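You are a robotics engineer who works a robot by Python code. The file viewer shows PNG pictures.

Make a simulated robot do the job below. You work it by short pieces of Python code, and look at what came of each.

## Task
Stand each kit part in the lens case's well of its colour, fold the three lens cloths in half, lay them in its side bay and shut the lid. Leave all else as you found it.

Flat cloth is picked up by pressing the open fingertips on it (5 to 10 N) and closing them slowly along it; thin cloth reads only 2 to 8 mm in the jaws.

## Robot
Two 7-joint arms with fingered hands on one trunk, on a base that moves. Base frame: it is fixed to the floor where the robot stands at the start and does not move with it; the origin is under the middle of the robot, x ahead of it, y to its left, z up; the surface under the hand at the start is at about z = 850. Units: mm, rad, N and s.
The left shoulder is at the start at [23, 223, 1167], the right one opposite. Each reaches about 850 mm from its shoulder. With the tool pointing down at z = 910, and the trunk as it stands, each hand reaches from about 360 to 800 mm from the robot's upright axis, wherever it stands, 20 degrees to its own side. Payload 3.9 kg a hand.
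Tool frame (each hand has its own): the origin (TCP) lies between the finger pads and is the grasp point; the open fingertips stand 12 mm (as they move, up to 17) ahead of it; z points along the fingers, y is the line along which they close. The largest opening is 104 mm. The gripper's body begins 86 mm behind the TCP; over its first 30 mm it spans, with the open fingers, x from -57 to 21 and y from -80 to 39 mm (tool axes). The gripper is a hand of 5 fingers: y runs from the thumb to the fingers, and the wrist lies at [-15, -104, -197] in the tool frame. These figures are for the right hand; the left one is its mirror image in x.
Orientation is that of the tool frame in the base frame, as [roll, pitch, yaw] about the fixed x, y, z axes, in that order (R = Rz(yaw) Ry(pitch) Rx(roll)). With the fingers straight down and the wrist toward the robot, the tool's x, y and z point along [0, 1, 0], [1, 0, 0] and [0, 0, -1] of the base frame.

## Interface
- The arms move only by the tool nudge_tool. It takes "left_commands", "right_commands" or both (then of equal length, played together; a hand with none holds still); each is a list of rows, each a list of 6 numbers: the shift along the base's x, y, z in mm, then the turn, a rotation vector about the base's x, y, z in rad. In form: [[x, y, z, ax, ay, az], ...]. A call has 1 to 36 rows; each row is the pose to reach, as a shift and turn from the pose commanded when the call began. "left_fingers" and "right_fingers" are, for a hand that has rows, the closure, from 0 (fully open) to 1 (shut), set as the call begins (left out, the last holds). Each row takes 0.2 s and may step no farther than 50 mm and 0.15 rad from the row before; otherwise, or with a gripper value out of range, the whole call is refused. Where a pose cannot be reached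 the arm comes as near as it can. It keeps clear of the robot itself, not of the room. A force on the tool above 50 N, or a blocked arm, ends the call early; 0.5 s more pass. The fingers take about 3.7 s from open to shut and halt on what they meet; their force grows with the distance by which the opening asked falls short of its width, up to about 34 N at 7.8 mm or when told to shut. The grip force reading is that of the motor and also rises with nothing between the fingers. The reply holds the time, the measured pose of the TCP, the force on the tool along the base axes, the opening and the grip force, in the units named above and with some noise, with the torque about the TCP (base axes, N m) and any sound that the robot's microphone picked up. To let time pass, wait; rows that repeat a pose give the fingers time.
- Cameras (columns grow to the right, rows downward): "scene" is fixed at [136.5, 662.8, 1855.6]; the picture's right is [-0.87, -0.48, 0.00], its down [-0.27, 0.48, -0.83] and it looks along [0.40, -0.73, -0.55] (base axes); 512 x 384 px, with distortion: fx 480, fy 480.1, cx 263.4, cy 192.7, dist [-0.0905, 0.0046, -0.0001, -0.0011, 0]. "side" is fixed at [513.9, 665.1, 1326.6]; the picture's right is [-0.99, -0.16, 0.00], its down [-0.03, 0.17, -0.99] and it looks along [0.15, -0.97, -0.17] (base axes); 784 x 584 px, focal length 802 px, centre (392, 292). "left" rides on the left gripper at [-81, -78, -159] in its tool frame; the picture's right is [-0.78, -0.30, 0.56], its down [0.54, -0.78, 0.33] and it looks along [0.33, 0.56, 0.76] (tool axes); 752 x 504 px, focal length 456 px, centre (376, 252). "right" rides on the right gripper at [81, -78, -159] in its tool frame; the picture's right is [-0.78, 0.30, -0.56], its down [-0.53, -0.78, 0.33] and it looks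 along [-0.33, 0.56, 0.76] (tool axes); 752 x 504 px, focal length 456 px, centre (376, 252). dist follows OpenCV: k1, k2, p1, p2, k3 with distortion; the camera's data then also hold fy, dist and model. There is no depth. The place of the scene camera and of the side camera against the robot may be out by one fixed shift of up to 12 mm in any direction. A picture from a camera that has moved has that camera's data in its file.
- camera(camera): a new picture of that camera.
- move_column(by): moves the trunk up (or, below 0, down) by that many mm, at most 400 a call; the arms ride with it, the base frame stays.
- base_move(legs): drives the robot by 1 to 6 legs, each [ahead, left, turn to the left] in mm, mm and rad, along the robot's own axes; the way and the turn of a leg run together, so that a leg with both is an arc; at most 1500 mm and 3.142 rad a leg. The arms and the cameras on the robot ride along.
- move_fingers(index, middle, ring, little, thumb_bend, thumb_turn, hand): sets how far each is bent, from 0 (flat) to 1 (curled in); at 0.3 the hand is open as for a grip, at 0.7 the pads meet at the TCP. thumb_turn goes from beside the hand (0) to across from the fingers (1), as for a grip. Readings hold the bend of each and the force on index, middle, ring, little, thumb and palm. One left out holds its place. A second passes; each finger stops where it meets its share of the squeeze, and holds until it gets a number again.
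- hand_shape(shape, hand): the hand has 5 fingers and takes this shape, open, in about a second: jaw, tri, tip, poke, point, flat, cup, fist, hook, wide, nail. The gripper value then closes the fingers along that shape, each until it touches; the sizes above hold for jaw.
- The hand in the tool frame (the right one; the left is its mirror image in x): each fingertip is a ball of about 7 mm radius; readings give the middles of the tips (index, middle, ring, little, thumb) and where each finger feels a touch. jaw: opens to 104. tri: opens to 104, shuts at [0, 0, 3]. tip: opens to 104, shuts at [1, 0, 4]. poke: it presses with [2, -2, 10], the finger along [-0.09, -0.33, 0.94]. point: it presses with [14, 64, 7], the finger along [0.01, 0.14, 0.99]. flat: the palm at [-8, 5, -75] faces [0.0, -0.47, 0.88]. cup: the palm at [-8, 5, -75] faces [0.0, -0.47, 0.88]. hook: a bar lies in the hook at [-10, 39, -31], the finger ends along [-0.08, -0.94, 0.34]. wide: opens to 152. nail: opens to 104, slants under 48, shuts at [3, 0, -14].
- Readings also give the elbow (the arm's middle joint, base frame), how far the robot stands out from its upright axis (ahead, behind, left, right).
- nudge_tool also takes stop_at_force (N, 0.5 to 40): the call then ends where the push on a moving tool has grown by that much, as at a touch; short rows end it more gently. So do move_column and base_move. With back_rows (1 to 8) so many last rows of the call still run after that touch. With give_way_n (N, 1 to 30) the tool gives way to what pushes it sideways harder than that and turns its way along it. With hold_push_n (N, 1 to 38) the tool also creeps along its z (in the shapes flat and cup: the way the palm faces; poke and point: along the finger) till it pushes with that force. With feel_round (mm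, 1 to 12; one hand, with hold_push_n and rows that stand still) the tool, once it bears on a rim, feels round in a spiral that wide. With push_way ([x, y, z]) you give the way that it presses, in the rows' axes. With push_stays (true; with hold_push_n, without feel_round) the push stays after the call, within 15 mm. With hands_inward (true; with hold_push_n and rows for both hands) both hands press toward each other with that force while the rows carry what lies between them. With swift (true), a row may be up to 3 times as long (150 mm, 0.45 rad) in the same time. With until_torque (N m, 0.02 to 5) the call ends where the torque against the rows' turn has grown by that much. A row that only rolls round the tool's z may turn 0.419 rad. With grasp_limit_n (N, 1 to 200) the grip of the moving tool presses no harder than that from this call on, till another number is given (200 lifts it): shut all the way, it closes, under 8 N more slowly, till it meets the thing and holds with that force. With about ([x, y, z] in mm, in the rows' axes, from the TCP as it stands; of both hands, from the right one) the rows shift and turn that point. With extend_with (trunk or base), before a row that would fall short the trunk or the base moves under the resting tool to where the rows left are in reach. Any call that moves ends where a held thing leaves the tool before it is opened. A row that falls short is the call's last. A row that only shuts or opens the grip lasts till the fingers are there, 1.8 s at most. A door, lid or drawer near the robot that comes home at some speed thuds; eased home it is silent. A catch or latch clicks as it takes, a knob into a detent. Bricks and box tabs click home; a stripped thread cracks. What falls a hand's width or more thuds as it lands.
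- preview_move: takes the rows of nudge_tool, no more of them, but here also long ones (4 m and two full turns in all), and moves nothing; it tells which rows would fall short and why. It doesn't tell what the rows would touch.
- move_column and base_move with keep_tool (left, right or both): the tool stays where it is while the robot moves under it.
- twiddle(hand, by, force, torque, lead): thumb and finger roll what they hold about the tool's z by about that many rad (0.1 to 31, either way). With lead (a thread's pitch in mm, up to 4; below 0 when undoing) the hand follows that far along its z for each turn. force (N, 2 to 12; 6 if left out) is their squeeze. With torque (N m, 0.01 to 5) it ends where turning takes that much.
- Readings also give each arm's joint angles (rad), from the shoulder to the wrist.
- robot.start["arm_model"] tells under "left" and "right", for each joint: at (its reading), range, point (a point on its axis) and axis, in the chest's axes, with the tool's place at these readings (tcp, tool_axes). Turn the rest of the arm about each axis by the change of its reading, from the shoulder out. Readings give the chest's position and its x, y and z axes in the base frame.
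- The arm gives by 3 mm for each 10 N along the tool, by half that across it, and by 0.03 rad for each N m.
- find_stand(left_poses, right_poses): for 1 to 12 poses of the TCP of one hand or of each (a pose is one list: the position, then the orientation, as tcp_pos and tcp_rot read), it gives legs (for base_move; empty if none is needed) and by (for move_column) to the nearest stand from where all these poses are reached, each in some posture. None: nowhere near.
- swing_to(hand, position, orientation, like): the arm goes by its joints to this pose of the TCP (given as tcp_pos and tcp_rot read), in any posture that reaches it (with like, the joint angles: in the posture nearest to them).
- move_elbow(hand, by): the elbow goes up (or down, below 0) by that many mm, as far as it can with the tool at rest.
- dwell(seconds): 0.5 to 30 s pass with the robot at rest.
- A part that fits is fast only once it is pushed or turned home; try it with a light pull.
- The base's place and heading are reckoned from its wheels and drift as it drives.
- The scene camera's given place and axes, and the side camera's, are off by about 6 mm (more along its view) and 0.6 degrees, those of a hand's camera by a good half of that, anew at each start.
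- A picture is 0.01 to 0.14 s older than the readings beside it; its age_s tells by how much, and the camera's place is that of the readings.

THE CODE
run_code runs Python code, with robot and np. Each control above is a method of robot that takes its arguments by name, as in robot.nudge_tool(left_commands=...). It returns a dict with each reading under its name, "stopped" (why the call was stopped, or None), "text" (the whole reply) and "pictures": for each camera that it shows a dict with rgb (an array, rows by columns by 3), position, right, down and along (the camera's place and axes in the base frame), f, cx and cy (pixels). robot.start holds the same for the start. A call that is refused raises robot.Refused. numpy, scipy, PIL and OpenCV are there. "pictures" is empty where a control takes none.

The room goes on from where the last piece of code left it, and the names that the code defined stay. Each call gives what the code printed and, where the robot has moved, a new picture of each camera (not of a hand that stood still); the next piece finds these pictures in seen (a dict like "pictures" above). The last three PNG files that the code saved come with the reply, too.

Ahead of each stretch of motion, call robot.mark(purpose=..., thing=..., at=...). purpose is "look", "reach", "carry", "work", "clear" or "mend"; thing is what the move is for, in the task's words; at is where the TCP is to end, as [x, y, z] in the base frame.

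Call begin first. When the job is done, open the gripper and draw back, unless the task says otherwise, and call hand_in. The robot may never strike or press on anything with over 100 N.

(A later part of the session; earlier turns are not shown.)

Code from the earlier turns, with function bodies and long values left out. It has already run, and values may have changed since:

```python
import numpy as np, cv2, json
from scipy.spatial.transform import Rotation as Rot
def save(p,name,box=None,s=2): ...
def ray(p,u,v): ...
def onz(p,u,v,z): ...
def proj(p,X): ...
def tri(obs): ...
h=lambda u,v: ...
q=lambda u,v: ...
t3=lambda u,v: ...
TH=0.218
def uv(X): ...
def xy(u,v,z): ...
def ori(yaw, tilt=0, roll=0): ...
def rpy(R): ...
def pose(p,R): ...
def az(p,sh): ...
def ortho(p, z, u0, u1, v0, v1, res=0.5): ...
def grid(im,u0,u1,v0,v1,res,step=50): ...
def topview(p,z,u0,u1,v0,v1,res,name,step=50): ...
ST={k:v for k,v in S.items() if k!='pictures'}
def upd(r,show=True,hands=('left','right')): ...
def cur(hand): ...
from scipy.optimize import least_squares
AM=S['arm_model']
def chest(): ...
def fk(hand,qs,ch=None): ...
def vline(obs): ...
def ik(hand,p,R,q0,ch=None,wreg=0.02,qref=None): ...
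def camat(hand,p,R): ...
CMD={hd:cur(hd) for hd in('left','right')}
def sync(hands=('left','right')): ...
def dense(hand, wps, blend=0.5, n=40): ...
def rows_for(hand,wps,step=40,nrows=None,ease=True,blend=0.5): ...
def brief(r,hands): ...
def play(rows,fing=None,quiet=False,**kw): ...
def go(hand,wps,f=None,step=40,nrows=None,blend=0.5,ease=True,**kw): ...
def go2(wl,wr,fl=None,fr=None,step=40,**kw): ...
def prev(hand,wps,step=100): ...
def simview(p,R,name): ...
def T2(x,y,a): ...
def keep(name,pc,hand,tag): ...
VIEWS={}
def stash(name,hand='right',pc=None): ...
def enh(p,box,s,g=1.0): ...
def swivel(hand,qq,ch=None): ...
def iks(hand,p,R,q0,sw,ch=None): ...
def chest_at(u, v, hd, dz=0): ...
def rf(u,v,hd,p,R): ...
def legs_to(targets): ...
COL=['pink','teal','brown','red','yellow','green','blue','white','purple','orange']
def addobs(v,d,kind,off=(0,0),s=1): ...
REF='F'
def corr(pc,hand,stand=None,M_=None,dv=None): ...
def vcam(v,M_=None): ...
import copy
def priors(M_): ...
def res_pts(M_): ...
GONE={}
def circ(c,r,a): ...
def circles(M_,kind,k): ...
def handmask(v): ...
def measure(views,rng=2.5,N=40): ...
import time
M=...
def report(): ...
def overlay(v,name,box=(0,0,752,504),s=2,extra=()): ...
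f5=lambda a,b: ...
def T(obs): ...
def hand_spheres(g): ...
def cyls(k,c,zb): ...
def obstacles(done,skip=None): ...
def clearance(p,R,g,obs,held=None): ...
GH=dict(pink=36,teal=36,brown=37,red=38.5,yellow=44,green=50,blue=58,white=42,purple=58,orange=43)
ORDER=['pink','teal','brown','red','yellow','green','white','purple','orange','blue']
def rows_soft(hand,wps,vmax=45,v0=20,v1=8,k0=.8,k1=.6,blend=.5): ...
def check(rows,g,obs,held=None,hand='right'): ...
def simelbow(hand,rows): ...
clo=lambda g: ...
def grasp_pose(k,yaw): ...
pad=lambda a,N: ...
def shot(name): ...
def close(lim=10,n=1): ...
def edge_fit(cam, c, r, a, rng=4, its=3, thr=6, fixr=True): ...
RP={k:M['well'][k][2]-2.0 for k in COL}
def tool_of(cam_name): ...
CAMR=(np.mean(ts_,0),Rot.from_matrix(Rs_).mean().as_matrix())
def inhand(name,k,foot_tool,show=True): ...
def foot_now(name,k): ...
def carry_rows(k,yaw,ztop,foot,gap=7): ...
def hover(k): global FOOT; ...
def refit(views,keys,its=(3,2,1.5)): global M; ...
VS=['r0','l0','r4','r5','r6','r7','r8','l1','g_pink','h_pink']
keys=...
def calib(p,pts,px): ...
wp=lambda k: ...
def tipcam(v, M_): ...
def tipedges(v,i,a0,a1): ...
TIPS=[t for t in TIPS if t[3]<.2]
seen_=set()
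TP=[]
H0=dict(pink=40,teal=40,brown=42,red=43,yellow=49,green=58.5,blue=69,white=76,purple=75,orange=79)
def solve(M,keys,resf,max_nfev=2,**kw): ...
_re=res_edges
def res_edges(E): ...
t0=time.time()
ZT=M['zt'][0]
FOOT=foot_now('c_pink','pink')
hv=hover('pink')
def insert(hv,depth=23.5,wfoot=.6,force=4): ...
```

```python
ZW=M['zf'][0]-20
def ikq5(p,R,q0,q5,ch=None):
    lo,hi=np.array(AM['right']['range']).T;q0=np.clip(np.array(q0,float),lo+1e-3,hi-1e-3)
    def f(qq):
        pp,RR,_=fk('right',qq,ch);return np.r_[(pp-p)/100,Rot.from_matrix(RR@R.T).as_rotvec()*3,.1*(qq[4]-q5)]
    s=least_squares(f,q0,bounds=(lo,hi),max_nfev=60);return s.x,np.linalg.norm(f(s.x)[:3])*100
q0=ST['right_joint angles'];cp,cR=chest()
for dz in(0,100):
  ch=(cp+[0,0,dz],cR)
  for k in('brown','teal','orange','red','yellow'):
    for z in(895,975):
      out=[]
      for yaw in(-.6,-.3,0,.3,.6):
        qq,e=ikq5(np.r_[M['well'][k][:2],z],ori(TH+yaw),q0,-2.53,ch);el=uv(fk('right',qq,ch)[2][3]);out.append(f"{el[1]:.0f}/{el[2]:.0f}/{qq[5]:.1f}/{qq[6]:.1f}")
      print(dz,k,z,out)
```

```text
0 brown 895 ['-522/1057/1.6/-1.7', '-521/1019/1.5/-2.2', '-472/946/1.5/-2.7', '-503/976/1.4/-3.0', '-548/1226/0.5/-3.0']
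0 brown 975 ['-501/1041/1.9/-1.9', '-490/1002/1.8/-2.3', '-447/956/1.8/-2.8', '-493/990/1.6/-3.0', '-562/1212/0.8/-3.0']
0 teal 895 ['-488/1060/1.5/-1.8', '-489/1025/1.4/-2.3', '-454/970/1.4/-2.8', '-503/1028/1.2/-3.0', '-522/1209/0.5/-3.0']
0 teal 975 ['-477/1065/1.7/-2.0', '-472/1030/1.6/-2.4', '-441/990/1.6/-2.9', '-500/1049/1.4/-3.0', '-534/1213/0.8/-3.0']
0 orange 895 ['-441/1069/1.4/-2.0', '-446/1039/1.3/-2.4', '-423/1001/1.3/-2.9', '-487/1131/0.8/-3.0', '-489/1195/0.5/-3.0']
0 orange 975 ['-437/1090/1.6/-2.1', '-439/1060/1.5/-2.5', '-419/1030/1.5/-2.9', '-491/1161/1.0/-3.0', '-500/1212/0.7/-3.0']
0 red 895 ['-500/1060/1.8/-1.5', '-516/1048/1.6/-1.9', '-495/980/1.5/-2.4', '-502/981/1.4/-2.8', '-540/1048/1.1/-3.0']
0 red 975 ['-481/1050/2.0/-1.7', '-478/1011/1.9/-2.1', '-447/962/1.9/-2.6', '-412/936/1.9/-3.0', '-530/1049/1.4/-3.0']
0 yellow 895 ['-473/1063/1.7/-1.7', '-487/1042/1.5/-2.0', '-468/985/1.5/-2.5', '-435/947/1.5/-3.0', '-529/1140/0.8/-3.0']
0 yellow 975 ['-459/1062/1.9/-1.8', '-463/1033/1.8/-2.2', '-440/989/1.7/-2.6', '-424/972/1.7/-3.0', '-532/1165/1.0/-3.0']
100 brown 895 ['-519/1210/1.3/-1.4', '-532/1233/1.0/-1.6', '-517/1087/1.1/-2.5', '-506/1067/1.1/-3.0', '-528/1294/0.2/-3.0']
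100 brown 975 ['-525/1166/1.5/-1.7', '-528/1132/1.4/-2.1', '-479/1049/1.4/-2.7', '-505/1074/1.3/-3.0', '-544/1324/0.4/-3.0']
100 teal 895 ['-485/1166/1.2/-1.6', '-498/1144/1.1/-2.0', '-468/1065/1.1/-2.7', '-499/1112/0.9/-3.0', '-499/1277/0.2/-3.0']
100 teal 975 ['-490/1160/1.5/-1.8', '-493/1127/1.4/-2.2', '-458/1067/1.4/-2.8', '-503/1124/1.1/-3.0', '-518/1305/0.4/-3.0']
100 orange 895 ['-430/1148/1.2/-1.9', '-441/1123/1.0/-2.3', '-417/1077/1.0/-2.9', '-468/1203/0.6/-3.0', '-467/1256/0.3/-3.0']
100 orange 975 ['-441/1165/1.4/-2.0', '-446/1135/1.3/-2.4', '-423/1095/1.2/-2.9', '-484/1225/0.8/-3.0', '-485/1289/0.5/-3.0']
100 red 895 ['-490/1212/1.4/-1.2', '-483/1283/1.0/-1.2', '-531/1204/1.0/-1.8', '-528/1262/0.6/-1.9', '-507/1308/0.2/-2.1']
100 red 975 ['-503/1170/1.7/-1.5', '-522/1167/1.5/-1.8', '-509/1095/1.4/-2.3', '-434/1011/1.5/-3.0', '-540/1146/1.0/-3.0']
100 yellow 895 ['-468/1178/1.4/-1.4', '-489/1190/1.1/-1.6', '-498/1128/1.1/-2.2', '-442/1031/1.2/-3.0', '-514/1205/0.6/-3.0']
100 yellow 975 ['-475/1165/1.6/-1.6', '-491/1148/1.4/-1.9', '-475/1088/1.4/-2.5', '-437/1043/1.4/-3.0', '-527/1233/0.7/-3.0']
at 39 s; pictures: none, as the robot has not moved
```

```python
q0=np.array(ST['right_joint angles']);p0,R0_=CMD['right']
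def flip(qq): qq=np.array(qq);return np.r_[qq[:4],qq[4]+np.pi,-qq[5],qq[6]+np.pi]
def track(hand,rows,qq,start):
    out=[]
    for row in rows:
        qq,e1,e2=ik(hand,start[0]+row[:3],Rot.from_rotvec(row[3:]).as_matrix()@start[1],qq);out.append(qq)
    return out
best=[]
for tilt in(.5,.8,1.1):
  for st in((600,-130,1080),(640,-90,1120),(650,-60,1060)):
    ps,Rs=xy(*st),ori(TH+.3,tilt)
    qa=track('right',rows_for('right',[(p0+[0,0,70],R0_),(ps,Rs)],45),q0,CMD['right'])[-1]
    for en in((720,10,1040),(680,0,1080)):
      pe,Re=xy(*en),ori(TH+.4,.0)
      qb,e1,e2=iks('right',pe,Re,flip(qa),.7)
      P_=[fk('right',qa+(qb-qa)*t) for t in np.linspace(0,1,21)];d=(pe-ps)/np.linalg.norm(pe-ps)
      dev=max(np.linalg.norm(a[0]-(ps+d*np.clip((a[0]-ps)@d,0,np.linalg.norm(pe-ps)))) for a in P_)
      X=uv([a[0] for a in P_]);print(tilt,st,en,qa.round(1),qb.round(1),'dev',round(dev),'min',X.min(0).round(),'max',X.max(0).round())
```

```text
0.5 (600, -130, 1080) (720, 10, 1040) [ 1.2  0.7 -1.   2.1 -2.6  1.3 -2.2] [ 1.4 -0.1 -0.7  0.9  0.6 -1.4  0.3] dev 339 min [ 549. -130. 1040.] max [ 828.   52. 1398.]
0.5 (600, -130, 1080) (680, 0, 1080) [ 1.2  0.7 -1.   2.1 -2.6  1.3 -2.2] [ 1.4  0.  -0.7  1.2  0.6 -1.6  0.4] dev 345 min [ 525. -130. 1080.] max [ 790.   50. 1423.]
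0.5 (640, -90, 1120) (720, 10, 1040) [ 1.4  0.6 -1.   1.9 -2.6  1.3 -2.2] [ 1.4 -0.1 -0.7  0.9  0.6 -1.4  0.3] dev 317 min [ 569.  -90. 1040.] max [ 829.   85. 1418.]
0.5 (640, -90, 1120) (680, 0, 1080) [ 1.4  0.6 -1.   1.9 -2.6  1.3 -2.2] [ 1.4  0.  -0.7  1.2  0.6 -1.6  0.4] dev 336 min [ 543.  -90. 1080.] max [ 792.   83. 1444.]
0.5 (650, -60, 1060) (720, 10, 1040) [ 1.3  0.5 -1.1  1.9 -2.7  1.3 -2.2] [ 1.4 -0.1 -0.7  0.9  0.6 -1.4  0.3] dev 331 min [ 583.  -65. 1040.] max [ 829.  110. 1378.]
0.5 (650, -60, 1060) (680, 0, 1080) [ 1.3  0.5 -1.1  1.9 -2.7  1.3 -2.2] [ 1.4  0.  -0.7  1.2  0.6 -1.6  0.4] dev 327 min [ 558.  -73. 1060.] max [ 793.  108. 1406.]
0.8 (600, -130, 1080) (720, 10, 1040) [ 0.6  0.4 -0.3  2.2 -2.9  1.2 -2.8] [ 1.4 -0.1 -0.7  0.9  0.6 -1.4  0.3] dev 291 min [ 564. -139. 1040.] max [ 822.   10. 1357.]
0.8 (600, -130, 1080) (680, 0, 1080) [ 0.6  0.4 -0.3  2.2 -2.9  1.2 -2.8] [ 1.4  0.  -0.7  1.2  0.6 -1.6  0.4] dev 309 min [ 542. -139. 1080.] max [ 788.   -0. 1388.]
0.8 (640, -90, 1120) (720, 10, 1040) [ 1.6  0.7 -1.5  2.1 -2.9  1.1 -1.7] [ 1.4 -0.1 -0.7  0.9  0.6 -1.4  0.3] dev 320 min [ 564.  -91. 1040.] max [ 823.   95. 1421.]
0.8 (640, -90, 1120) (680, 0, 1080) [ 1.6  0.7 -1.5  2.1 -2.9  1.1 -1.7] [ 1.4  0.  -0.7  1.2  0.6 -1.6  0.4] dev 337 min [ 532.  -91. 1080.] max [ 784.   96. 1442.]
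0.8 (650, -60, 1060) (720, 10, 1040) [ 2.4  0.1 -2.6  2.  -2.9  1.  -0.6] [ 1.4 -0.1 -0.7  0.9  0.6 -1.4  0.3] dev 429 min [ 474.  -47. 1013.] max [ 787.  277. 1392.]
0.8 (650, -60, 1060) (680, 0, 1080) [ 2.4  0.1 -2.6  2.  -2.9  1.  -0.6] [ 1.4  0.  -0.7  1.2  0.6 -1.6  0.4] dev 411 min [ 434.  -47. 1005.] max [ 746.  271. 1401.]
1.1 (600, -130, 1080) (720, 10, 1040) [ 0.3  0.3 -0.2  2.2 -2.9  0.7 -3. ] [ 1.4 -0.1 -0.7  0.9  0.6 -1.4  0.3] dev 236 min [ 589. -147. 1040.] max [ 818.   10. 1299.]
1.1 (600, -130, 1080) (680, 0, 1080) [ 0.3  0.3 -0.2  2.2 -2.9  0.7 -3. ] [ 1.4  0.  -0.7  1.2  0.6 -1.6  0.4] dev 255 min [ 571. -177. 1080.] max [ 787.   -0. 1329.]
1.1 (640, -90, 1120) (720, 10, 1040) [ 2.4  0.  -2.6  2.1 -2.9  1.4 -0.5] [ 1.4 -0.1 -0.7  0.9  0.6 -1.4  0.3] dev 449 min [ 437.  -59. 1022.] max [ 780.  293. 1397.]
1.1 (640, -90, 1120) (680, 0, 1080) [ 2.4  0.  -2.6  2.1 -2.9  1.4 -0.5] [ 1.4  0.  -0.7  1.2  0.6 -1.6  0.4] dev 439 min [ 396.  -59. 1012.] max [ 738.  284. 1407.]
1.1 (650, -60, 1060) (720, 10, 1040) [ 2.3 -0.1 -2.6  2.  -2.9  1.5 -0.5] [ 1.4 -0.1 -0.7  0.9  0.6 -1.4  0.3] dev 442 min [435. -28. 963.] max [ 781.  313. 1358.]
1.1 (650, -60, 1060) (680, 0, 1080) [ 2.3 -0.1 -2.6  2.  -2.9  1.5 -0.5] [ 1.4  0.  -0.7  1.2  0.6 -1.6  0.4] dev 431 min [395. -28. 955.] max [ 740.  304. 1371.]
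at 39 s; pictures: none, as the robot has not moved
```

```python
ps,Rs=xy(565,-130,1000),ori(TH+.25)
rw1=rows_soft('right',[(p0+[0,0,75],R0_),(ps,Rs)],v0=6,k0=.9,v1=20)
qa=track('right',rw1,q0,CMD['right'])[-1]
pe,Re=xy(600,0,1020),ori(TH+.45)
qb,e1,e2=iks('right',pe,Re,flip(qa),.7);print(qa.round(2),qb.round(2))
def sweep(qa,qb):
    P_=[fk('right',qa+(qb-qa)*t) for t in np.linspace(0,1,21)];a_,b_=P_[0][0],P_[-1][0];d=(b_-a_)/np.linalg.norm(b_-a_)
    dev=max(np.linalg.norm(a[0]-(a_+d*np.clip((a[0]-a_)@d,0,np.linalg.norm(b_-a_)))) for a in P_)
    X=uv([a[0] for a in P_]);C=uv([a[0]+a[1]@CAMR[0] for a in P_]);El=uv([a[2][3] for a in P_])
    print('dev',round(dev),'tcp',X.min(0).round(),X.max(0).round(),'cam',C.min(0).round(),C.max(0).round(),'elbow',El.min(0).round(),El.max(0).round(),min(clearance(a[0],a[1],60,obstacles(['pink'])) for a in P_))
qm=(qa+qb)/2
sweep(qa,qm);sweep(qm,qb);sweep(qa,qb)
print(rw1.round(1),check(rw1,44,obstacles([],'pink')))
```

```text
[ 1.26  0.63 -1.02  1.97 -2.26  1.6  -2.24] [ 1.15  0.1  -0.75  1.61  0.59 -1.73  0.51]
dev 154 tcp [ 479. -130. 1000.] [ 579.   86. 1360.] cam [ 467. -111. 1160.] [ 599.  -55. 1288.] elbow [ 366. -431. 1053.] [ 392. -353. 1080.] (74.1, 'white')
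dev 143 tcp [ 579.  -34. 1020.] [ 722.   28. 1362.] cam [ 494. -107. 1140.] [ 600.   38. 1220.] elbow [ 392. -353. 1032.] [ 397. -269. 1053.] (87.9, 'white')
dev 342 tcp [ 480. -130. 1000.] [ 721.   86. 1360.] cam [ 467. -111. 1140.] [ 600.   38. 1288.] elbow [ 366. -431. 1032.] [ 397. -269. 1080.] (74.1, 'white')
[[  0.    0.    8.3   0.    0.    0. ]
 [  0.    0.   26.4   0.    0.    0. ]
 [ -1.5   5.4  61.4   0.   -0.    0. ]
 [ -9.3  33.6  86.6   0.   -0.    0.1]
 [-18.1  65.1  98.3   0.   -0.    0.2]
 [-23.6  84.8 105.4   0.   -0.    0.3]] (23.5, 'left')
at 39 s; pictures: none, as the robot has not moved
```

```python
robot.mark(purpose='clear',thing='pink kit part',at=ps.round().tolist())
r=play({'right':np.vstack([np.zeros((1,6)),rw1])},{'right':clo(54)})
DONE=['pink'];HELD=[];cam=shot('o_pink')
qa=np.array(r['right_joint angles']);qb,e1,e2=iks('right',pe,Re,flip(qa),.7);qm=(qa+qb)/2;sweep(qa,qm)
robot.mark(purpose='reach',thing='teal kit part',at=np.r_[M['part']['teal'][:2],888].round().tolist())
pm,Rm,_=fk('right',qm)
try:
    r=upd(robot.swing_to(hand='right',position=pm.tolist(),orientation=rpy(Rm).tolist(),like=qm.tolist()),False);sync(['right']);brief(r,['right'])
    qm2=np.array(r['right_joint angles']);print(qm.round(2));sweep(qm2,qb)
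    if abs(qm2-qm).max()<.5:
        r=upd(robot.swing_to(hand='right',position=pe.tolist(),orientation=rpy(Re).tolist(),like=qb.tolist()),False);sync(['right']);brief(r,['right']);cam=shot('a_teal')
except robot.Refused as e: print('refused',e)
```

```text
[42.3] right uv[ 564.6 -129.6  999.4] err[-0.4  0.3 -0.6] 0.008 F[-0.1, 0.1, -0.1] gap 54.0 gf 0.1 ff[0.1, 0.0, 0.0, 0.1, 0.1, 0.1] elbow[ 366. -433. 1083.] q[1.267, 0.632, -1.04, 1.977, -2.267, 1.593, -2.225]
    right joints allow a turn about the tool's z of: [5.585, -0.524] | stops so far: 4
dev 154 tcp [ 476. -129. 1000.] [ 576.   87. 1360.] cam [ 466. -109. 1159.] [ 597.  -54. 1287.] elbow [ 366. -432. 1055.] [ 392. -353. 1083.] (74.2, 'white')
[46.7] right uv[ 576.3   31.1 1360. ] err[0. 0. 0.] 0.000 F[-1.8, -4.7, -0.9] gap 54.0 gf 0.1 ff[0.0, 0.1, 0.1, 0.1, 0.1, 0.0] elbow[ 379. -388. 1282.] q[2.035, 0.478, -1.96, 1.799, -1.168, -0.848, 0.14]
    stops so far: 4
[ 1.21  0.36 -0.89  1.8  -0.84 -0.07 -0.86]
dev 125 tcp [ 575.  -35. 1020.] [ 699.   32. 1373.] cam [ 494. -103. 1158.] [ 596.   47. 1222.] elbow [ 380. -385. 1032.] [ 421. -269. 1283.] (88.0, 'white')
at 47 s; pictures: scene, right, side
```

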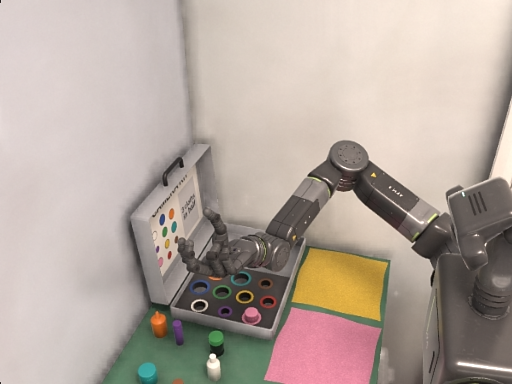

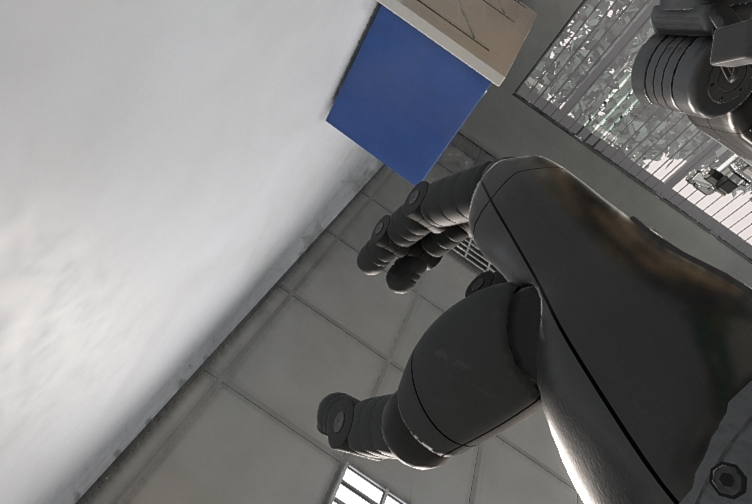

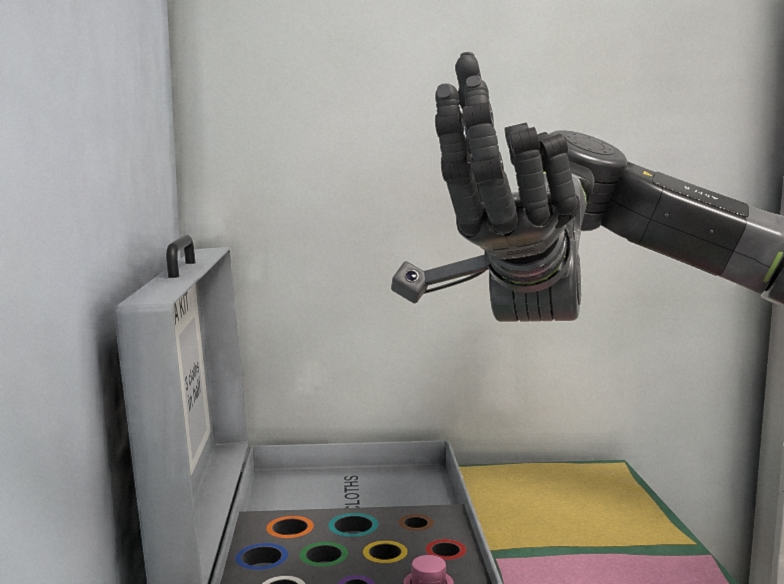

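```python
r=upd(robot.swing_to(hand='right',position=pe.tolist(),orientation=rpy(Re).tolist(),like=qb.tolist()),False);sync(['right']);brief(r,['right']);print(qb.round(2),swivel('right',r['right_joint angles']));cam=shot('a_teal')
overlay('a_teal','a.png')
```

```text
[50.2] right uv[ 599.8   -0.3 1020.1] err[0. 0. 0.] 0.000 F[0.1, 0.1, 0.1] gap 54.0 gf 0.1 ff[0.1, 0.1, 0.0, 0.0, 0.0, 0.0] elbow[ 412. -315. 1087.] q[1.332, 0.246, -1.026, 1.62, 0.833, -1.564, 0.712]
    stops so far: 4
[ 1.14  0.1  -0.75  1.61  0.59 -1.73  0.51] 1.0413012504445545
at 50 s; pictures: scene, right, side, a.png
```

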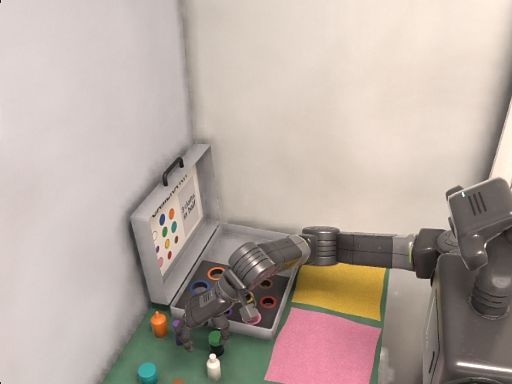

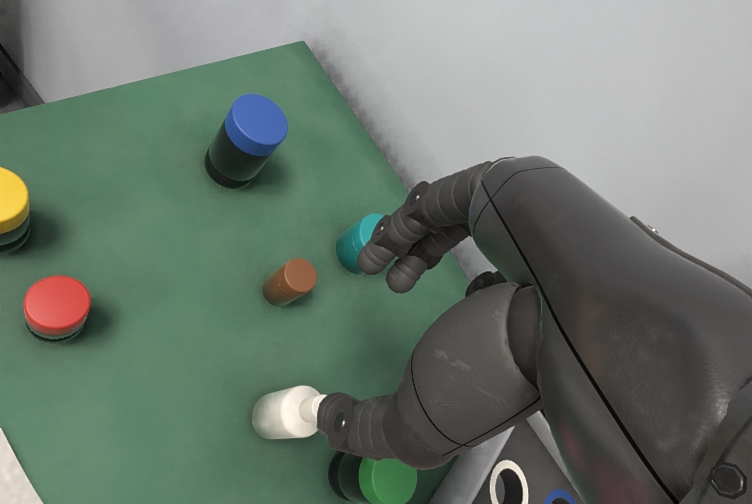

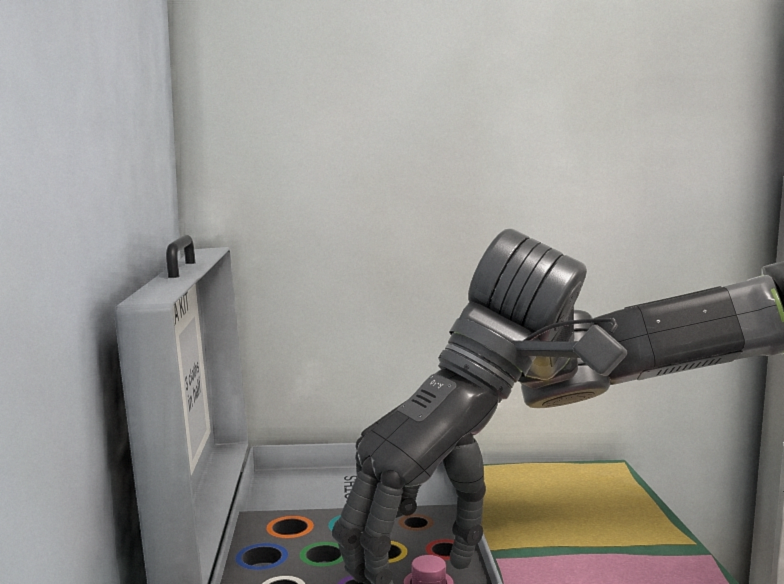

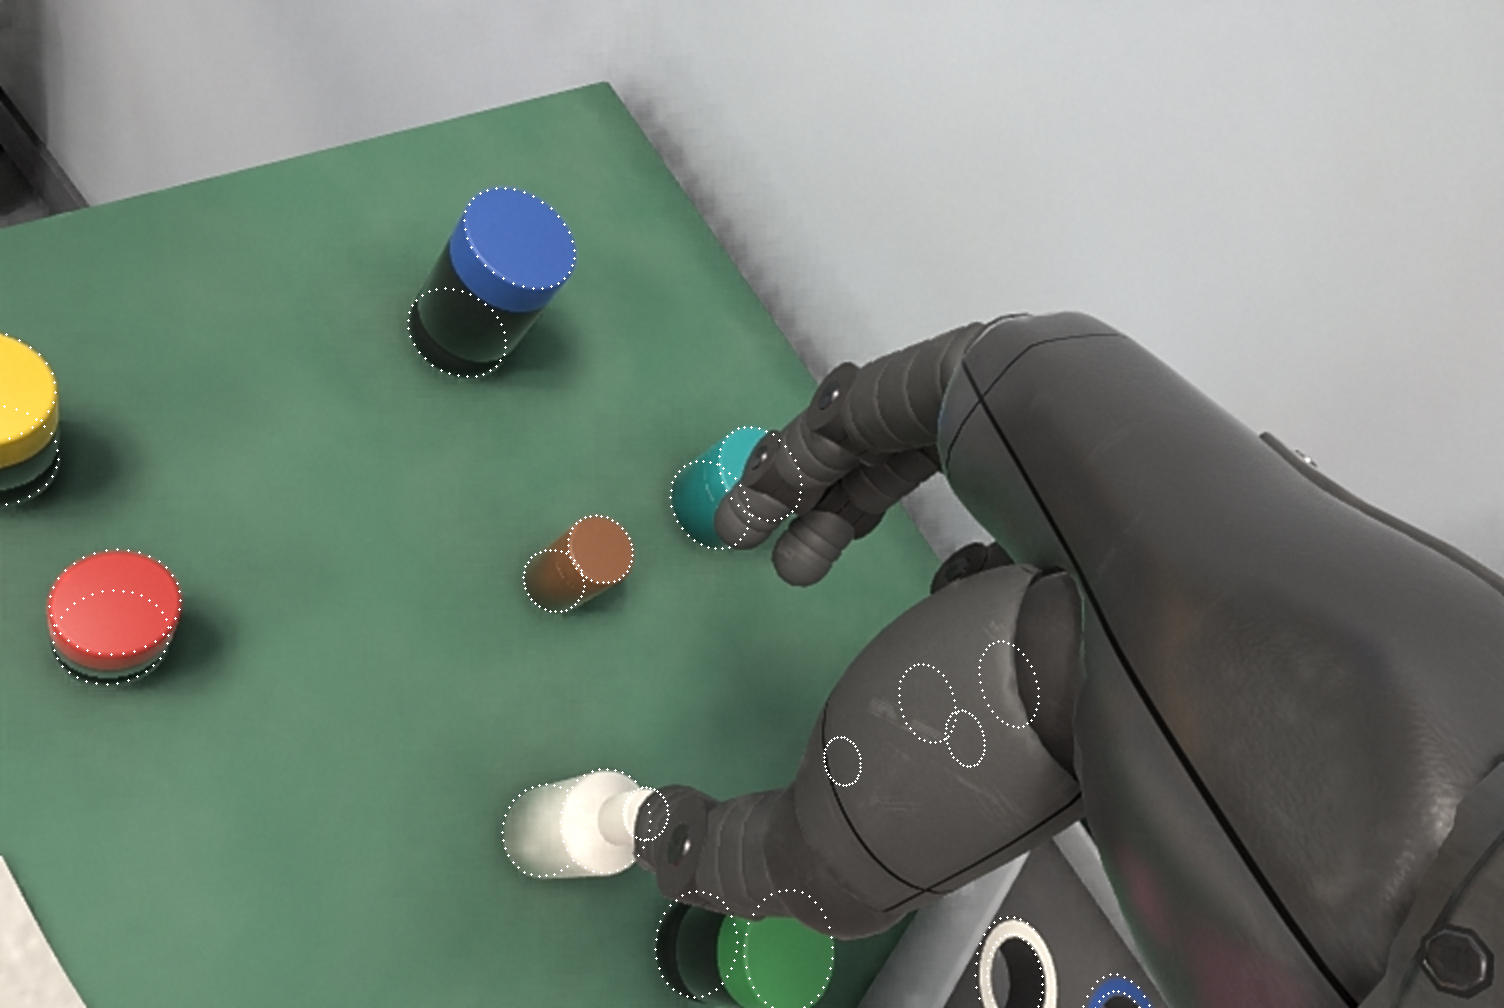

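```python
YP=dict(teal=.42,brown=.4,red=.45,yellow=.6,green=.25,white=.35,purple=.4,orange=.5,blue=.59)
YW=dict(teal=-.2,brown=-.3,red=-.55,yellow=-.2,green=-.3,white=-.1,purple=-.1,orange=-.15,blue=-.1)
def simseq(order,qq,verbose=True):
    sv=CMD['right']
    for k in order:
        for p,R,zt in((np.r_[M['part'][k][:2],ZT+GH[k]],ori(TH+YP[k]),975),(np.r_[M['well'][k][:2],ZW+GH[k]],ori(TH+YW[k]),990)):
            a,Ra=CMD['right'];rw=rows_for('right',[(np.r_[a[:2],max(zt,a[2])],Ra),(np.r_[p[:2],zt],R),(p,R)],45)
            Q=track('right',rw,qq,CMD['right']);qq=Q[-1];CMD['right']=(p,R);El=uv([fk('right',x)[2][3] for x in Q])
            print(k,qq.round(2),'elbow min v,z',El[:,1].min().round(),El[:,2].min().round(),'sw',round(swivel('right',qq),2),'err',np.linalg.norm(fk('right',qq)[0]-p).round(1))
    CMD['right']=sv
simseq(ORDER[1:],np.array(ST['right_joint angles']))
```

```text
teal [ 1.33 -0.09 -1.07  0.6   0.81 -0.98  0.27] elbow min v,z -307.0 1084.0 sw 0.99 err 0.0
teal [ 0.97  0.92 -0.9   1.66  0.73 -1.29  0.86] elbow min v,z -506.0 1051.0 sw 1.21 err 0.0
brown [ 1.2   0.1  -1.15  1.21  0.67 -1.22  0.65] elbow min v,z -506.0 1043.0 sw 1.04 err 0.0
brown [ 0.86  1.07 -0.88  1.97  0.69 -1.4   1.11] elbow min v,z -538.0 1053.0 sw 1.3 err 0.0
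red [ 1.14  0.07 -1.27  1.6   0.56 -1.44  0.96] elbow min v,z -538.0 1023.0 sw 1.06 err 0.0
red [ 0.9   0.86 -0.95  2.08  0.53 -1.79  1.46] elbow min v,z -493.0 1029.0 sw 1.18 err 0.0
yellow [ 1.18 -0.1  -1.28  1.38  0.62 -1.33  0.8 ] elbow min v,z -492.0 1036.0 sw 1.05 err 0.0
yellow [ 0.97  0.85 -0.93  1.85  0.65 -1.46  1.03] elbow min v,z -491.0 1041.0 sw 1.18 err 0.0
green [ 1.09  0.5  -1.06  1.68  0.68 -1.37  0.78] elbow min v,z -491.0 1028.0 sw 1.09 err 0.0
green [ 1.09  0.69 -0.96  1.55  0.62 -1.44  1.  ] elbow min v,z -450.0 1038.0 sw 1.12 err 0.0
white [ 1.11  0.36 -1.13  1.65  0.64 -1.37  0.8 ] elbow min v,z -450.0 1023.0 sw 1.07 err 0.0
white [ 1.16  0.52 -1.01  1.33  0.64 -1.31  0.81] elbow min v,z -399.0 1033.0 sw 1.09 err 0.0
purple [ 1.23  0.32 -1.02  1.13  0.86 -1.15  0.32] elbow min v,z -399.0 1057.0 sw 1.03 err 0.0
purple [ 1.08  0.66 -0.98  1.71  0.64 -1.47  0.96] elbow min v,z -441.0 1040.0 sw 1.11 err 0.0
orange [ 1.34  0.12 -0.92  0.53  1.02 -0.98 -0.19] elbow min v,z -441.0 1049.0 sw 0.92 err 0.0
orange [ 1.1   0.73 -0.89  1.29  0.75 -1.21  0.62] elbow min v,z -460.0 1053.0 sw 1.1 err 0.0
blue [ 1.36 -0.3  -1.07  0.53  0.81 -1.    0.24] elbow min v,z -460.0 1061.0 sw 0.96 err 0.0
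blue [ 1.19  0.56 -0.92  1.19  0.71 -1.24  0.61] elbow min v,z -414.0 1060.0 sw 1.05 err 0.0
at 50 s; pictures: none, as the robot has not moved
```

```python
qc=np.array(ST['right_joint angles']);pc_,Rc_,pts=fk('right',qc)
for sw in(.65,):
    qq,_,_=iks('right',pc_,Rc_,qc,sw);print(sw,fk('right',qq)[2][3][2]-pts[3][2]);simseq(ORDER[1:],qq)
```

```text
0.65 -61.860114718420164
teal [ 1.25 -0.15 -0.73  0.6   0.53 -1.05  0.17] elbow min v,z -257.0 1030.0 sw 0.63 err 0.0
teal [ 0.7   0.66 -0.38  1.66  0.49 -1.49  0.57] elbow min v,z -451.0 971.0 sw 0.76 err 0.0
brown [ 1.02 -0.02 -0.81  1.21  0.41 -1.34  0.44] elbow min v,z -451.0 978.0 sw 0.65 err 0.0
brown [ 0.49  0.71 -0.27  1.97  0.44 -1.64  0.73] elbow min v,z -468.0 950.0 sw 0.77 err 0.0
red [ 0.89 -0.06 -0.97  1.6   0.3  -1.57  0.68] elbow min v,z -469.0 957.0 sw 0.65 err 0.0
red [ 0.84  0.83 -0.86  2.08  0.49 -1.82  1.41] elbow min v,z -486.0 968.0 sw 1.11 err 0.0
yellow [ 1.15 -0.11 -1.23  1.38  0.58 -1.35  0.77] elbow min v,z -485.0 1020.0 sw 0.99 err 0.0
yellow [ 0.91  0.82 -0.85  1.85  0.62 -1.49  0.99] elbow min v,z -485.0 1027.0 sw 1.12 err 0.0
green [ 1.05  0.48 -0.99  1.68  0.64 -1.4   0.74] elbow min v,z -485.0 1016.0 sw 1.02 err 0.0
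green [ 1.04  0.67 -0.88  1.55  0.57 -1.47  0.96] elbow min v,z -444.0 1026.0 sw 1.06 err 0.0
white [ 1.06  0.34 -1.07  1.65  0.61 -1.4   0.76] elbow min v,z -444.0 1011.0 sw 1.0 err 0.0
white [ 1.12  0.49 -0.94  1.33  0.6  -1.33  0.78] elbow min v,z -394.0 1021.0 sw 1.02 err 0.0
purple [ 1.2   0.31 -0.96  1.13  0.82 -1.17  0.29] elbow min v,z -394.0 1047.0 sw 0.97 err 0.0
purple [ 1.03  0.63 -0.91  1.71  0.6  -1.5   0.92] elbow min v,z -434.0 1027.0 sw 1.05 err 0.0
orange [ 1.33  0.11 -0.87  0.53  0.97 -0.99 -0.2 ] elbow min v,z -434.0 1036.0 sw 0.86 err 0.0
orange [ 1.06  0.7  -0.81  1.29  0.71 -1.24  0.58] elbow min v,z -454.0 1043.0 sw 1.03 err 0.0
blue [ 1.35 -0.31 -1.02  0.53  0.76 -1.01  0.23] elbow min v,z -454.0 1052.0 sw 0.9 err 0.0
blue [ 1.15  0.54 -0.85  1.19  0.67 -1.27  0.58] elbow min v,z -408.0 1051.0 sw 0.98 err 0.0
at 50 s; pictures: none, as the robot has not moved
```

```python
def guard(rows,hand='right',vmin=-500,zmin=940):
    e,qq=simelbow(hand,rows);ok=e[:,1].min()>vmin and e[:,2].min()>zmin and e[:,3].max()<2
    print('   plan: rows',len(rows),'elbow v,z',e[:,1].min(),e[:,2].min(),'ikerr',e[:,3].max());assert ok
def reach(k,release=None,ztop=965):
    p0,R0_=CMD['right'];R=ori(TH+YP[k]);gp=np.r_[M['part'][k][:2],ZT+GH[k]]+R@[.3,.8,0]
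    g=2*RP[k]+12
    if release: g=max(g,2*RP[release]+3)
    wps=([(np.r_[p0[:2],ztop],R0_)] if release else [])+[(np.r_[gp[:2],ztop],R),(gp,R)]
    rw=rows_soft('right',wps,v0=6 if release else 20,k0=.9,v1=7)
    if release: rw=np.vstack([np.zeros((1,6)),rw])
    c=check(rw,g,[o for o in obstacles(DONE+([release] if release else [])) if o[0] not in(k,release)]);ck=check(rw,g,[o for o in obstacles(DONE) if o[0]==k]);print('   clear',c,ck)
    guard(rw);assert c[0]>2 and ck[0]>1.5
    robot.mark(purpose='reach',thing=k+' kit part',at=gp.round().tolist())
    r=play({'right':rw},{'right':clo(g)})
    if release: DONE.append(release);HELD.clear()
    shot('g_'+k);assert not r['stopped']
    p,R=tool_of('g_'+k);ft=R.T@(np.r_[M['part'][k][:2],ZT]-p);f,top,bot,dt,db,_=inhand('g_'+k,k,ft);print('   foot in tool',ft.round(1))
    return ft,dt,db
def grip(k):
    global FOOT
    r=close();HELD[:]=[k];shot('c_'+k);FOOT=foot_now('c_'+k,k);print('   FOOT',FOOT.round(1))
    ff=r['right_finger forces'];assert ff[4]>3 and r['right_finger_gap']>2*RP[k]-12
def carry(k,ztop=None):
    global hv
    obs=obstacles(DONE,k)
    for zt in ([ztop] if ztop else range(960,1060,10)):
        rw,tg=carry_rows(k,YW[k],zt,FOOT);c=check(rw[:-3],2*RP[k]-4,obs,(RP[k],FOOT[2]))
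        if c[0]>12: break
    c2=check(rw,2*RP[k]-4,obs,(RP[k],FOOT[2]));print('   ztop',zt,'clear',c,c2);guard(rw);assert c2[0]>2
    robot.mark(purpose='carry',thing=k+' kit part',at=(tg-[0,0,27]).round().tolist())
    r=play({'right':rw});assert not r['stopped'];hv=hover(k)
r=upd(robot.move_elbow(hand='right',by=-60),False);brief(r,['right']);print(swivel('right',r['right_joint angles']))
x=reach('teal')
```

```text
[51.2] right uv[ 600.3    0.1 1020.7] err[0.4 0.5 0.6] 0.002 F[0.0, 0.2, 0.0] gap 54.0 gf 0.0 ff[0.0, 0.1, 0.0, 0.1, 0.0, 0.0] elbow[ 395. -268. 1030.] q[1.138, 0.086, -0.733, 1.616, 0.578, -1.738, 0.504]
    stops so far: 4
0.6814210741267989
   clear (37.4, 'brown') (3.5, 'teal')
   plan: rows 8 elbow v,z -260.0 1034.0 ikerr 0.0
[53.4] right uv[752.6  23.  887. ] err[ 0.5  0.7 -0.4] 0.002 F[0.1, 0.1, 0.0] gap 54.0 gf 0.1 ff[0.0, 0.0, 0.0, 0.0, 0.1, 0.0] elbow[ 412. -207. 1093.] q[1.363, -0.08, -1.189, 0.593, 0.918, -0.951, 0.302]
    right joints allow a turn about the tool's z of: [0.698, -0.349] | stops so far: 4
   in hand: top [ 1.7 -0.2] (24, 0.2) foot [0.7 0.1] (19, 0.29)
   foot in tool [-0.7 -1.3 35.4]
at 53 s; pictures: scene, right, side
```

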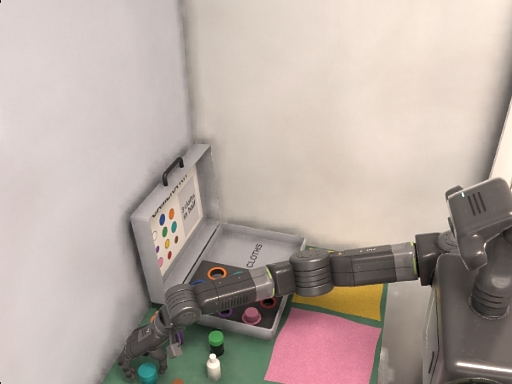

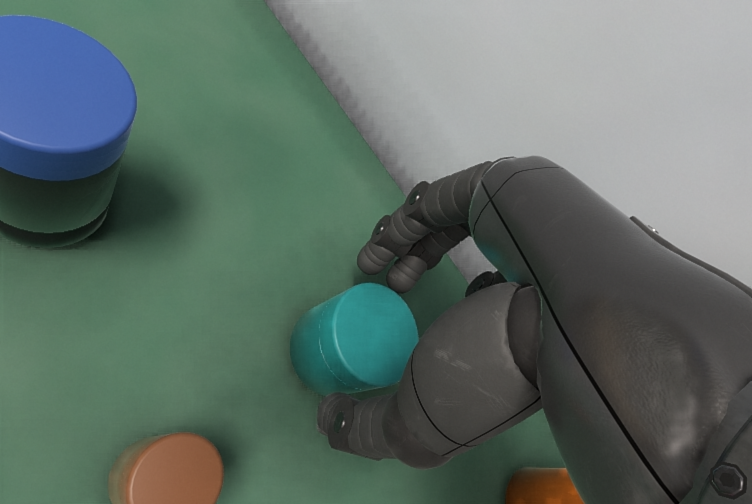

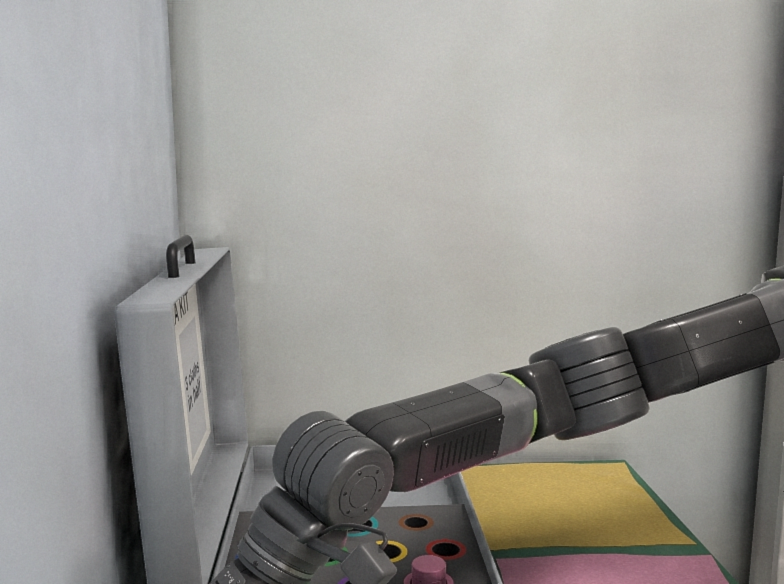

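```python
qc=np.array(ST['right_joint angles']);print(swivel('right',qc));pc_,Rc_,pts=fk('right',qc)
qq,_,_=iks('right',pc_,Rc_,qc,.6);dz=fk('right',qq)[2][3][2]-pts[3][2];print(dz)
r=upd(robot.move_elbow(hand='right',by=float(round(dz))),False);brief(r,['right']);print(swivel('right',r['right_joint angles']))
grip('teal')
YW['teal']=-.3
carry('teal');print(swivel('right',ST['right_joint angles']))
```

```text
1.1212672528659515
-28.183406469096553
[54.5] right uv[752.3  23.2 886.6] err[ 0.2  0.9 -0.8] 0.001 F[0.0, 0.1, 0.0] gap 54.0 gf 0.1 ff[0.1, 0.1, 0.0, 0.1, 0.0, 0.0] elbow[ 403. -194. 1071.] q[1.272, -0.136, -0.834, 0.593, 0.613, -1.03, 0.204]
    stops so far: 4
0.7413883840647604
[56.1] right uv[752.6  23.  886.9] err[ 0.5  0.7 -0.5] 0.002 F[-0.1, 0.0, 0.1] gap 36.3 gf 10.0 ff[4.5, 5.0, 0.0, 0.1, 9.3, 0.0] elbow[ 403. -194. 1071.] q[1.272, -0.136, -0.836, 0.593, 0.613, -1.03, 0.206]
    left_mean force: [-0.12, -0.02, -0.05] | right_mean force: [-0.02, 0.13, 0.07] | right_touch: [[7.0, 19.4, 4.0], [-8.4, 19.6, 4.4], -, -, [-0.7, -21.8, 3.3]] | right joints allow a turn about the tool's z of: [0.698, -0.349] | stops so far: 4
   tips [[9.4, 23.5, 3.7], [-9.0, 24.2, 3.8]] [0.2, -26.4, 2.5]
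   in hand: top [ 2.3 -0.5] (27, 0.19) foot [ 1.1 -0.3] (19, 0.21)
   FOOT [-2.  -0.3 35.3]
   ztop 980 clear (15.1, 'purple') (15.1, 'purple')
   plan: rows 13 elbow v,z -467.0 1003.0 ikerr 0.0
[59.9] right uv[ 644.8 -348.4  920.6] err[-0.1  0.5 -0.1] 0.004 F[0.0, 0.2, -0.4] gap 35.7 gf 9.4 ff[4.5, 5.1, 0.0, 0.0, 9.2, 0.0] elbow[ 296. -496. 1044.] q[0.979, 0.859, -0.808, 1.684, 0.668, -1.456, 0.909]
    right_touch: [[7.3, 19.6, 3.8], [-8.1, 20.1, 4.0], -, -, [-1.4, -21.8, 2.7]] | right joints allow a turn about the tool's z of: [2.269, -2.269] | stops so far: 4
   in hand: top [ 0.2 -0.3] (26, 0.33) foot [-0.8  1. ] (25, 0.39)
   ring [ 0.4 -2. ] (52, 0.04) foot-ring [-0.1  2.1  7. ]
1.1151936620694562
at 60 s; pictures: scene, right, side, a.png
```

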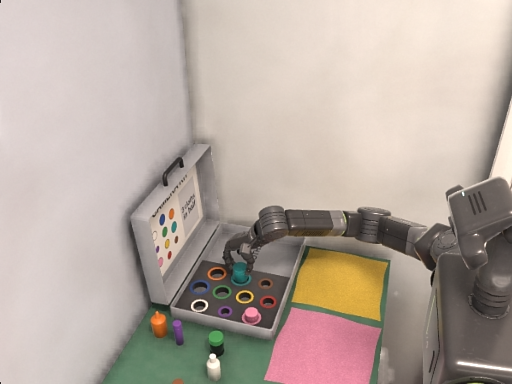

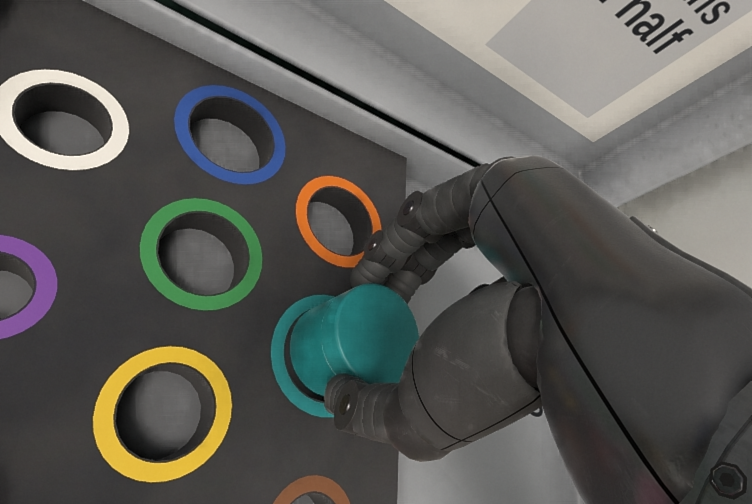

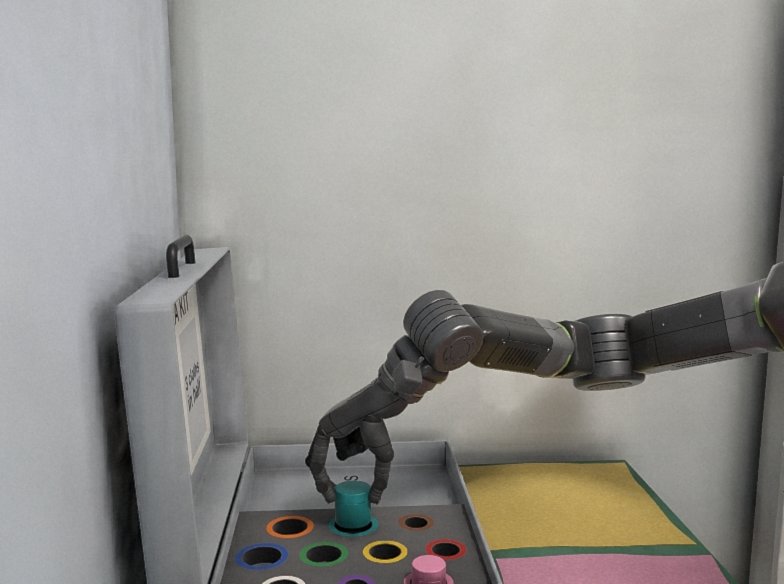

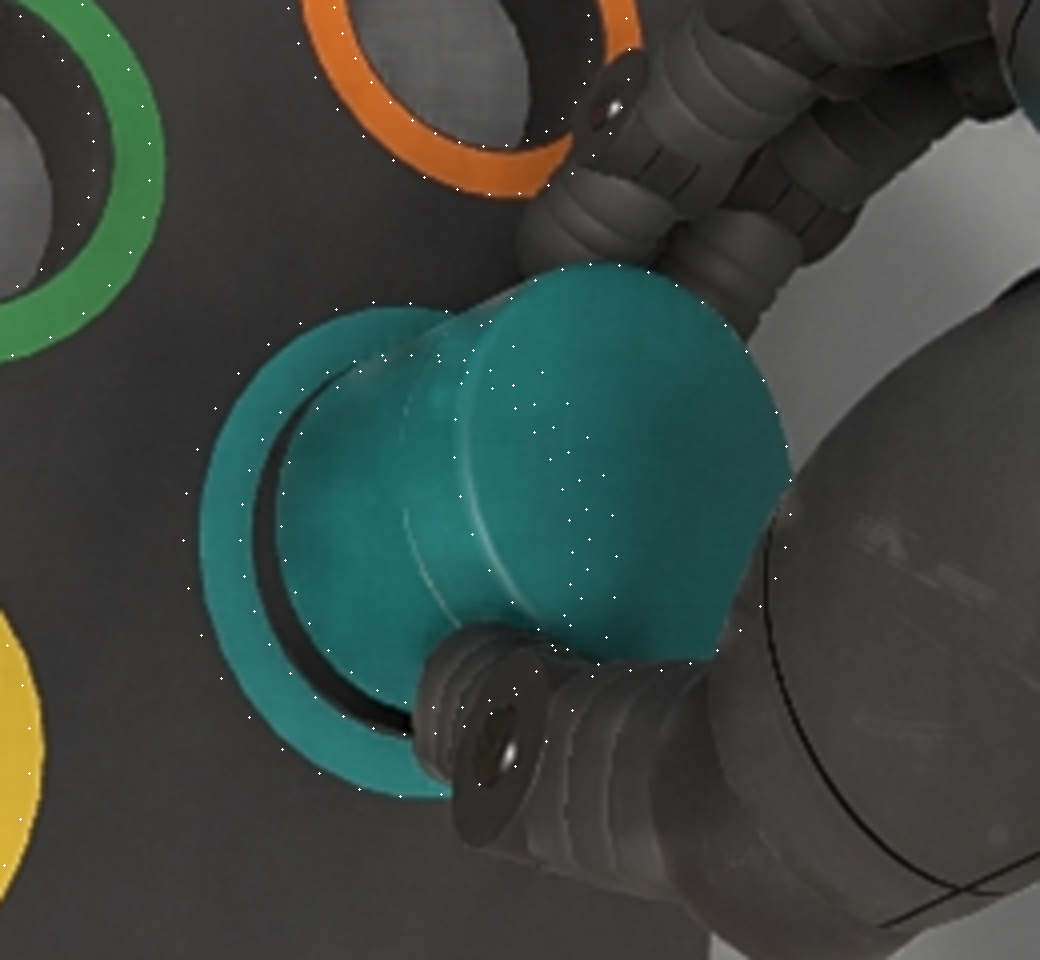

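```python
def fitview(name):
    M['view'][name]=np.zeros(6)
    for rng in(5,3,2,1.5):
        E=[e for e in measure([name],rng,48) if e[1]=='w' and not(e[2] in HELD and e[3]==0)]
        def f(d):
            cam=corr(VIEWS[name]['pic'],'right',REF,M,d);r=[]
            for v,kind,k,ci,a,px,n in E:
                c,rad=circles(M,kind,k)[ci];r.append(((proj(cam,circ(c,rad,a))-px)*n).sum(1)/.6)
            return np.r_[np.concatenate(r),np.tile(d/np.array([3]*3+[.002]*3),3)]
        s=least_squares(f,M['view'][name],loss='soft_l1',x_scale=[1,1,1,.003,.003,.003]);M['view'][name]=s.x
    print('   view shift',s.x[:3].round(1),(s.x[3:]*1000).round(1),len(s.fun),np.median(abs(s.fun)).round(2))
_tool_of=tool_of
def tool_of(name):
    p,R=_tool_of(name);d=M['view'].get(name)
    if d is None: return p,R
    c=VIEWS[name]['pic']['position'];D=Rot.from_rotvec(d[3:]).as_matrix();return c+d[:3]+D@(p-c),D@R
def hover(k,new=True):
    name='h_'+k
    if new: shot(name)
    fitview(name);cam=vcam(name);f,top,bot,dt,db,(ct,rt)=inhand(name,k,FOOT)
    w=np.r_[M['well'][k][:2],M['zf']];a=np.linspace(0,2*np.pi,90,endpoint=False)
    wf=edge_fit(cam,w,M['well'][k][2]+M['rw'][0],a,2);print('   ring',(wf[0]-w).round(1)[:2],wf[1:],'foot-ring',(f-wf[0]).round(1))
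    if bot[1]<10: db=None
    c_=proj(cam,f);b=(int(c_[0])-110,int(c_[1])-130,int(c_[0])+150,int(c_[1])+110)
    overlay(name,'a.png',b,3,[(f,RP[k]),(ct,rt)]);return f,wf[0],dt,db
hv=hover('teal',False)
r=insert(hv,depth=22)
```

```text
view shift [-0.6  1.5 -0.5] [-0.8  0.5  5. ] 527 0.78
   in hand: top [ 0.2 -0.2] (27, 0.3) foot [-0.7  1. ] (25, 0.29)
   ring [ 0.  -0.2] (52, 0.24) foot-ring [0.  2.  6.6]
[61.8] right uv[ 645.1 -351.   894. ] err[0.3 0.7 1.9] 0.004 F[0.2, 0.0, 3.0] gap 36.3 gf 9.5 ff[4.6, 5.5, 0.1, 0.0, 10.2, 0.0] elbow[ 290. -495. 1034.] q[0.929, 0.857, -0.817, 1.663, 0.635, -1.395, 0.918]
    right_touch: [[7.4, 18.2, 4.2], [-8.1, 19.1, 3.3], -, -, [-0.5, -21.5, 2.7]] | right joints allow a turn about the tool's z of: [2.269, -2.269] | stops so far: 4
   corr [ 0.4 -2.6] foot below foam 20.0
at 62 s; pictures: scene, right, side, a.png
```

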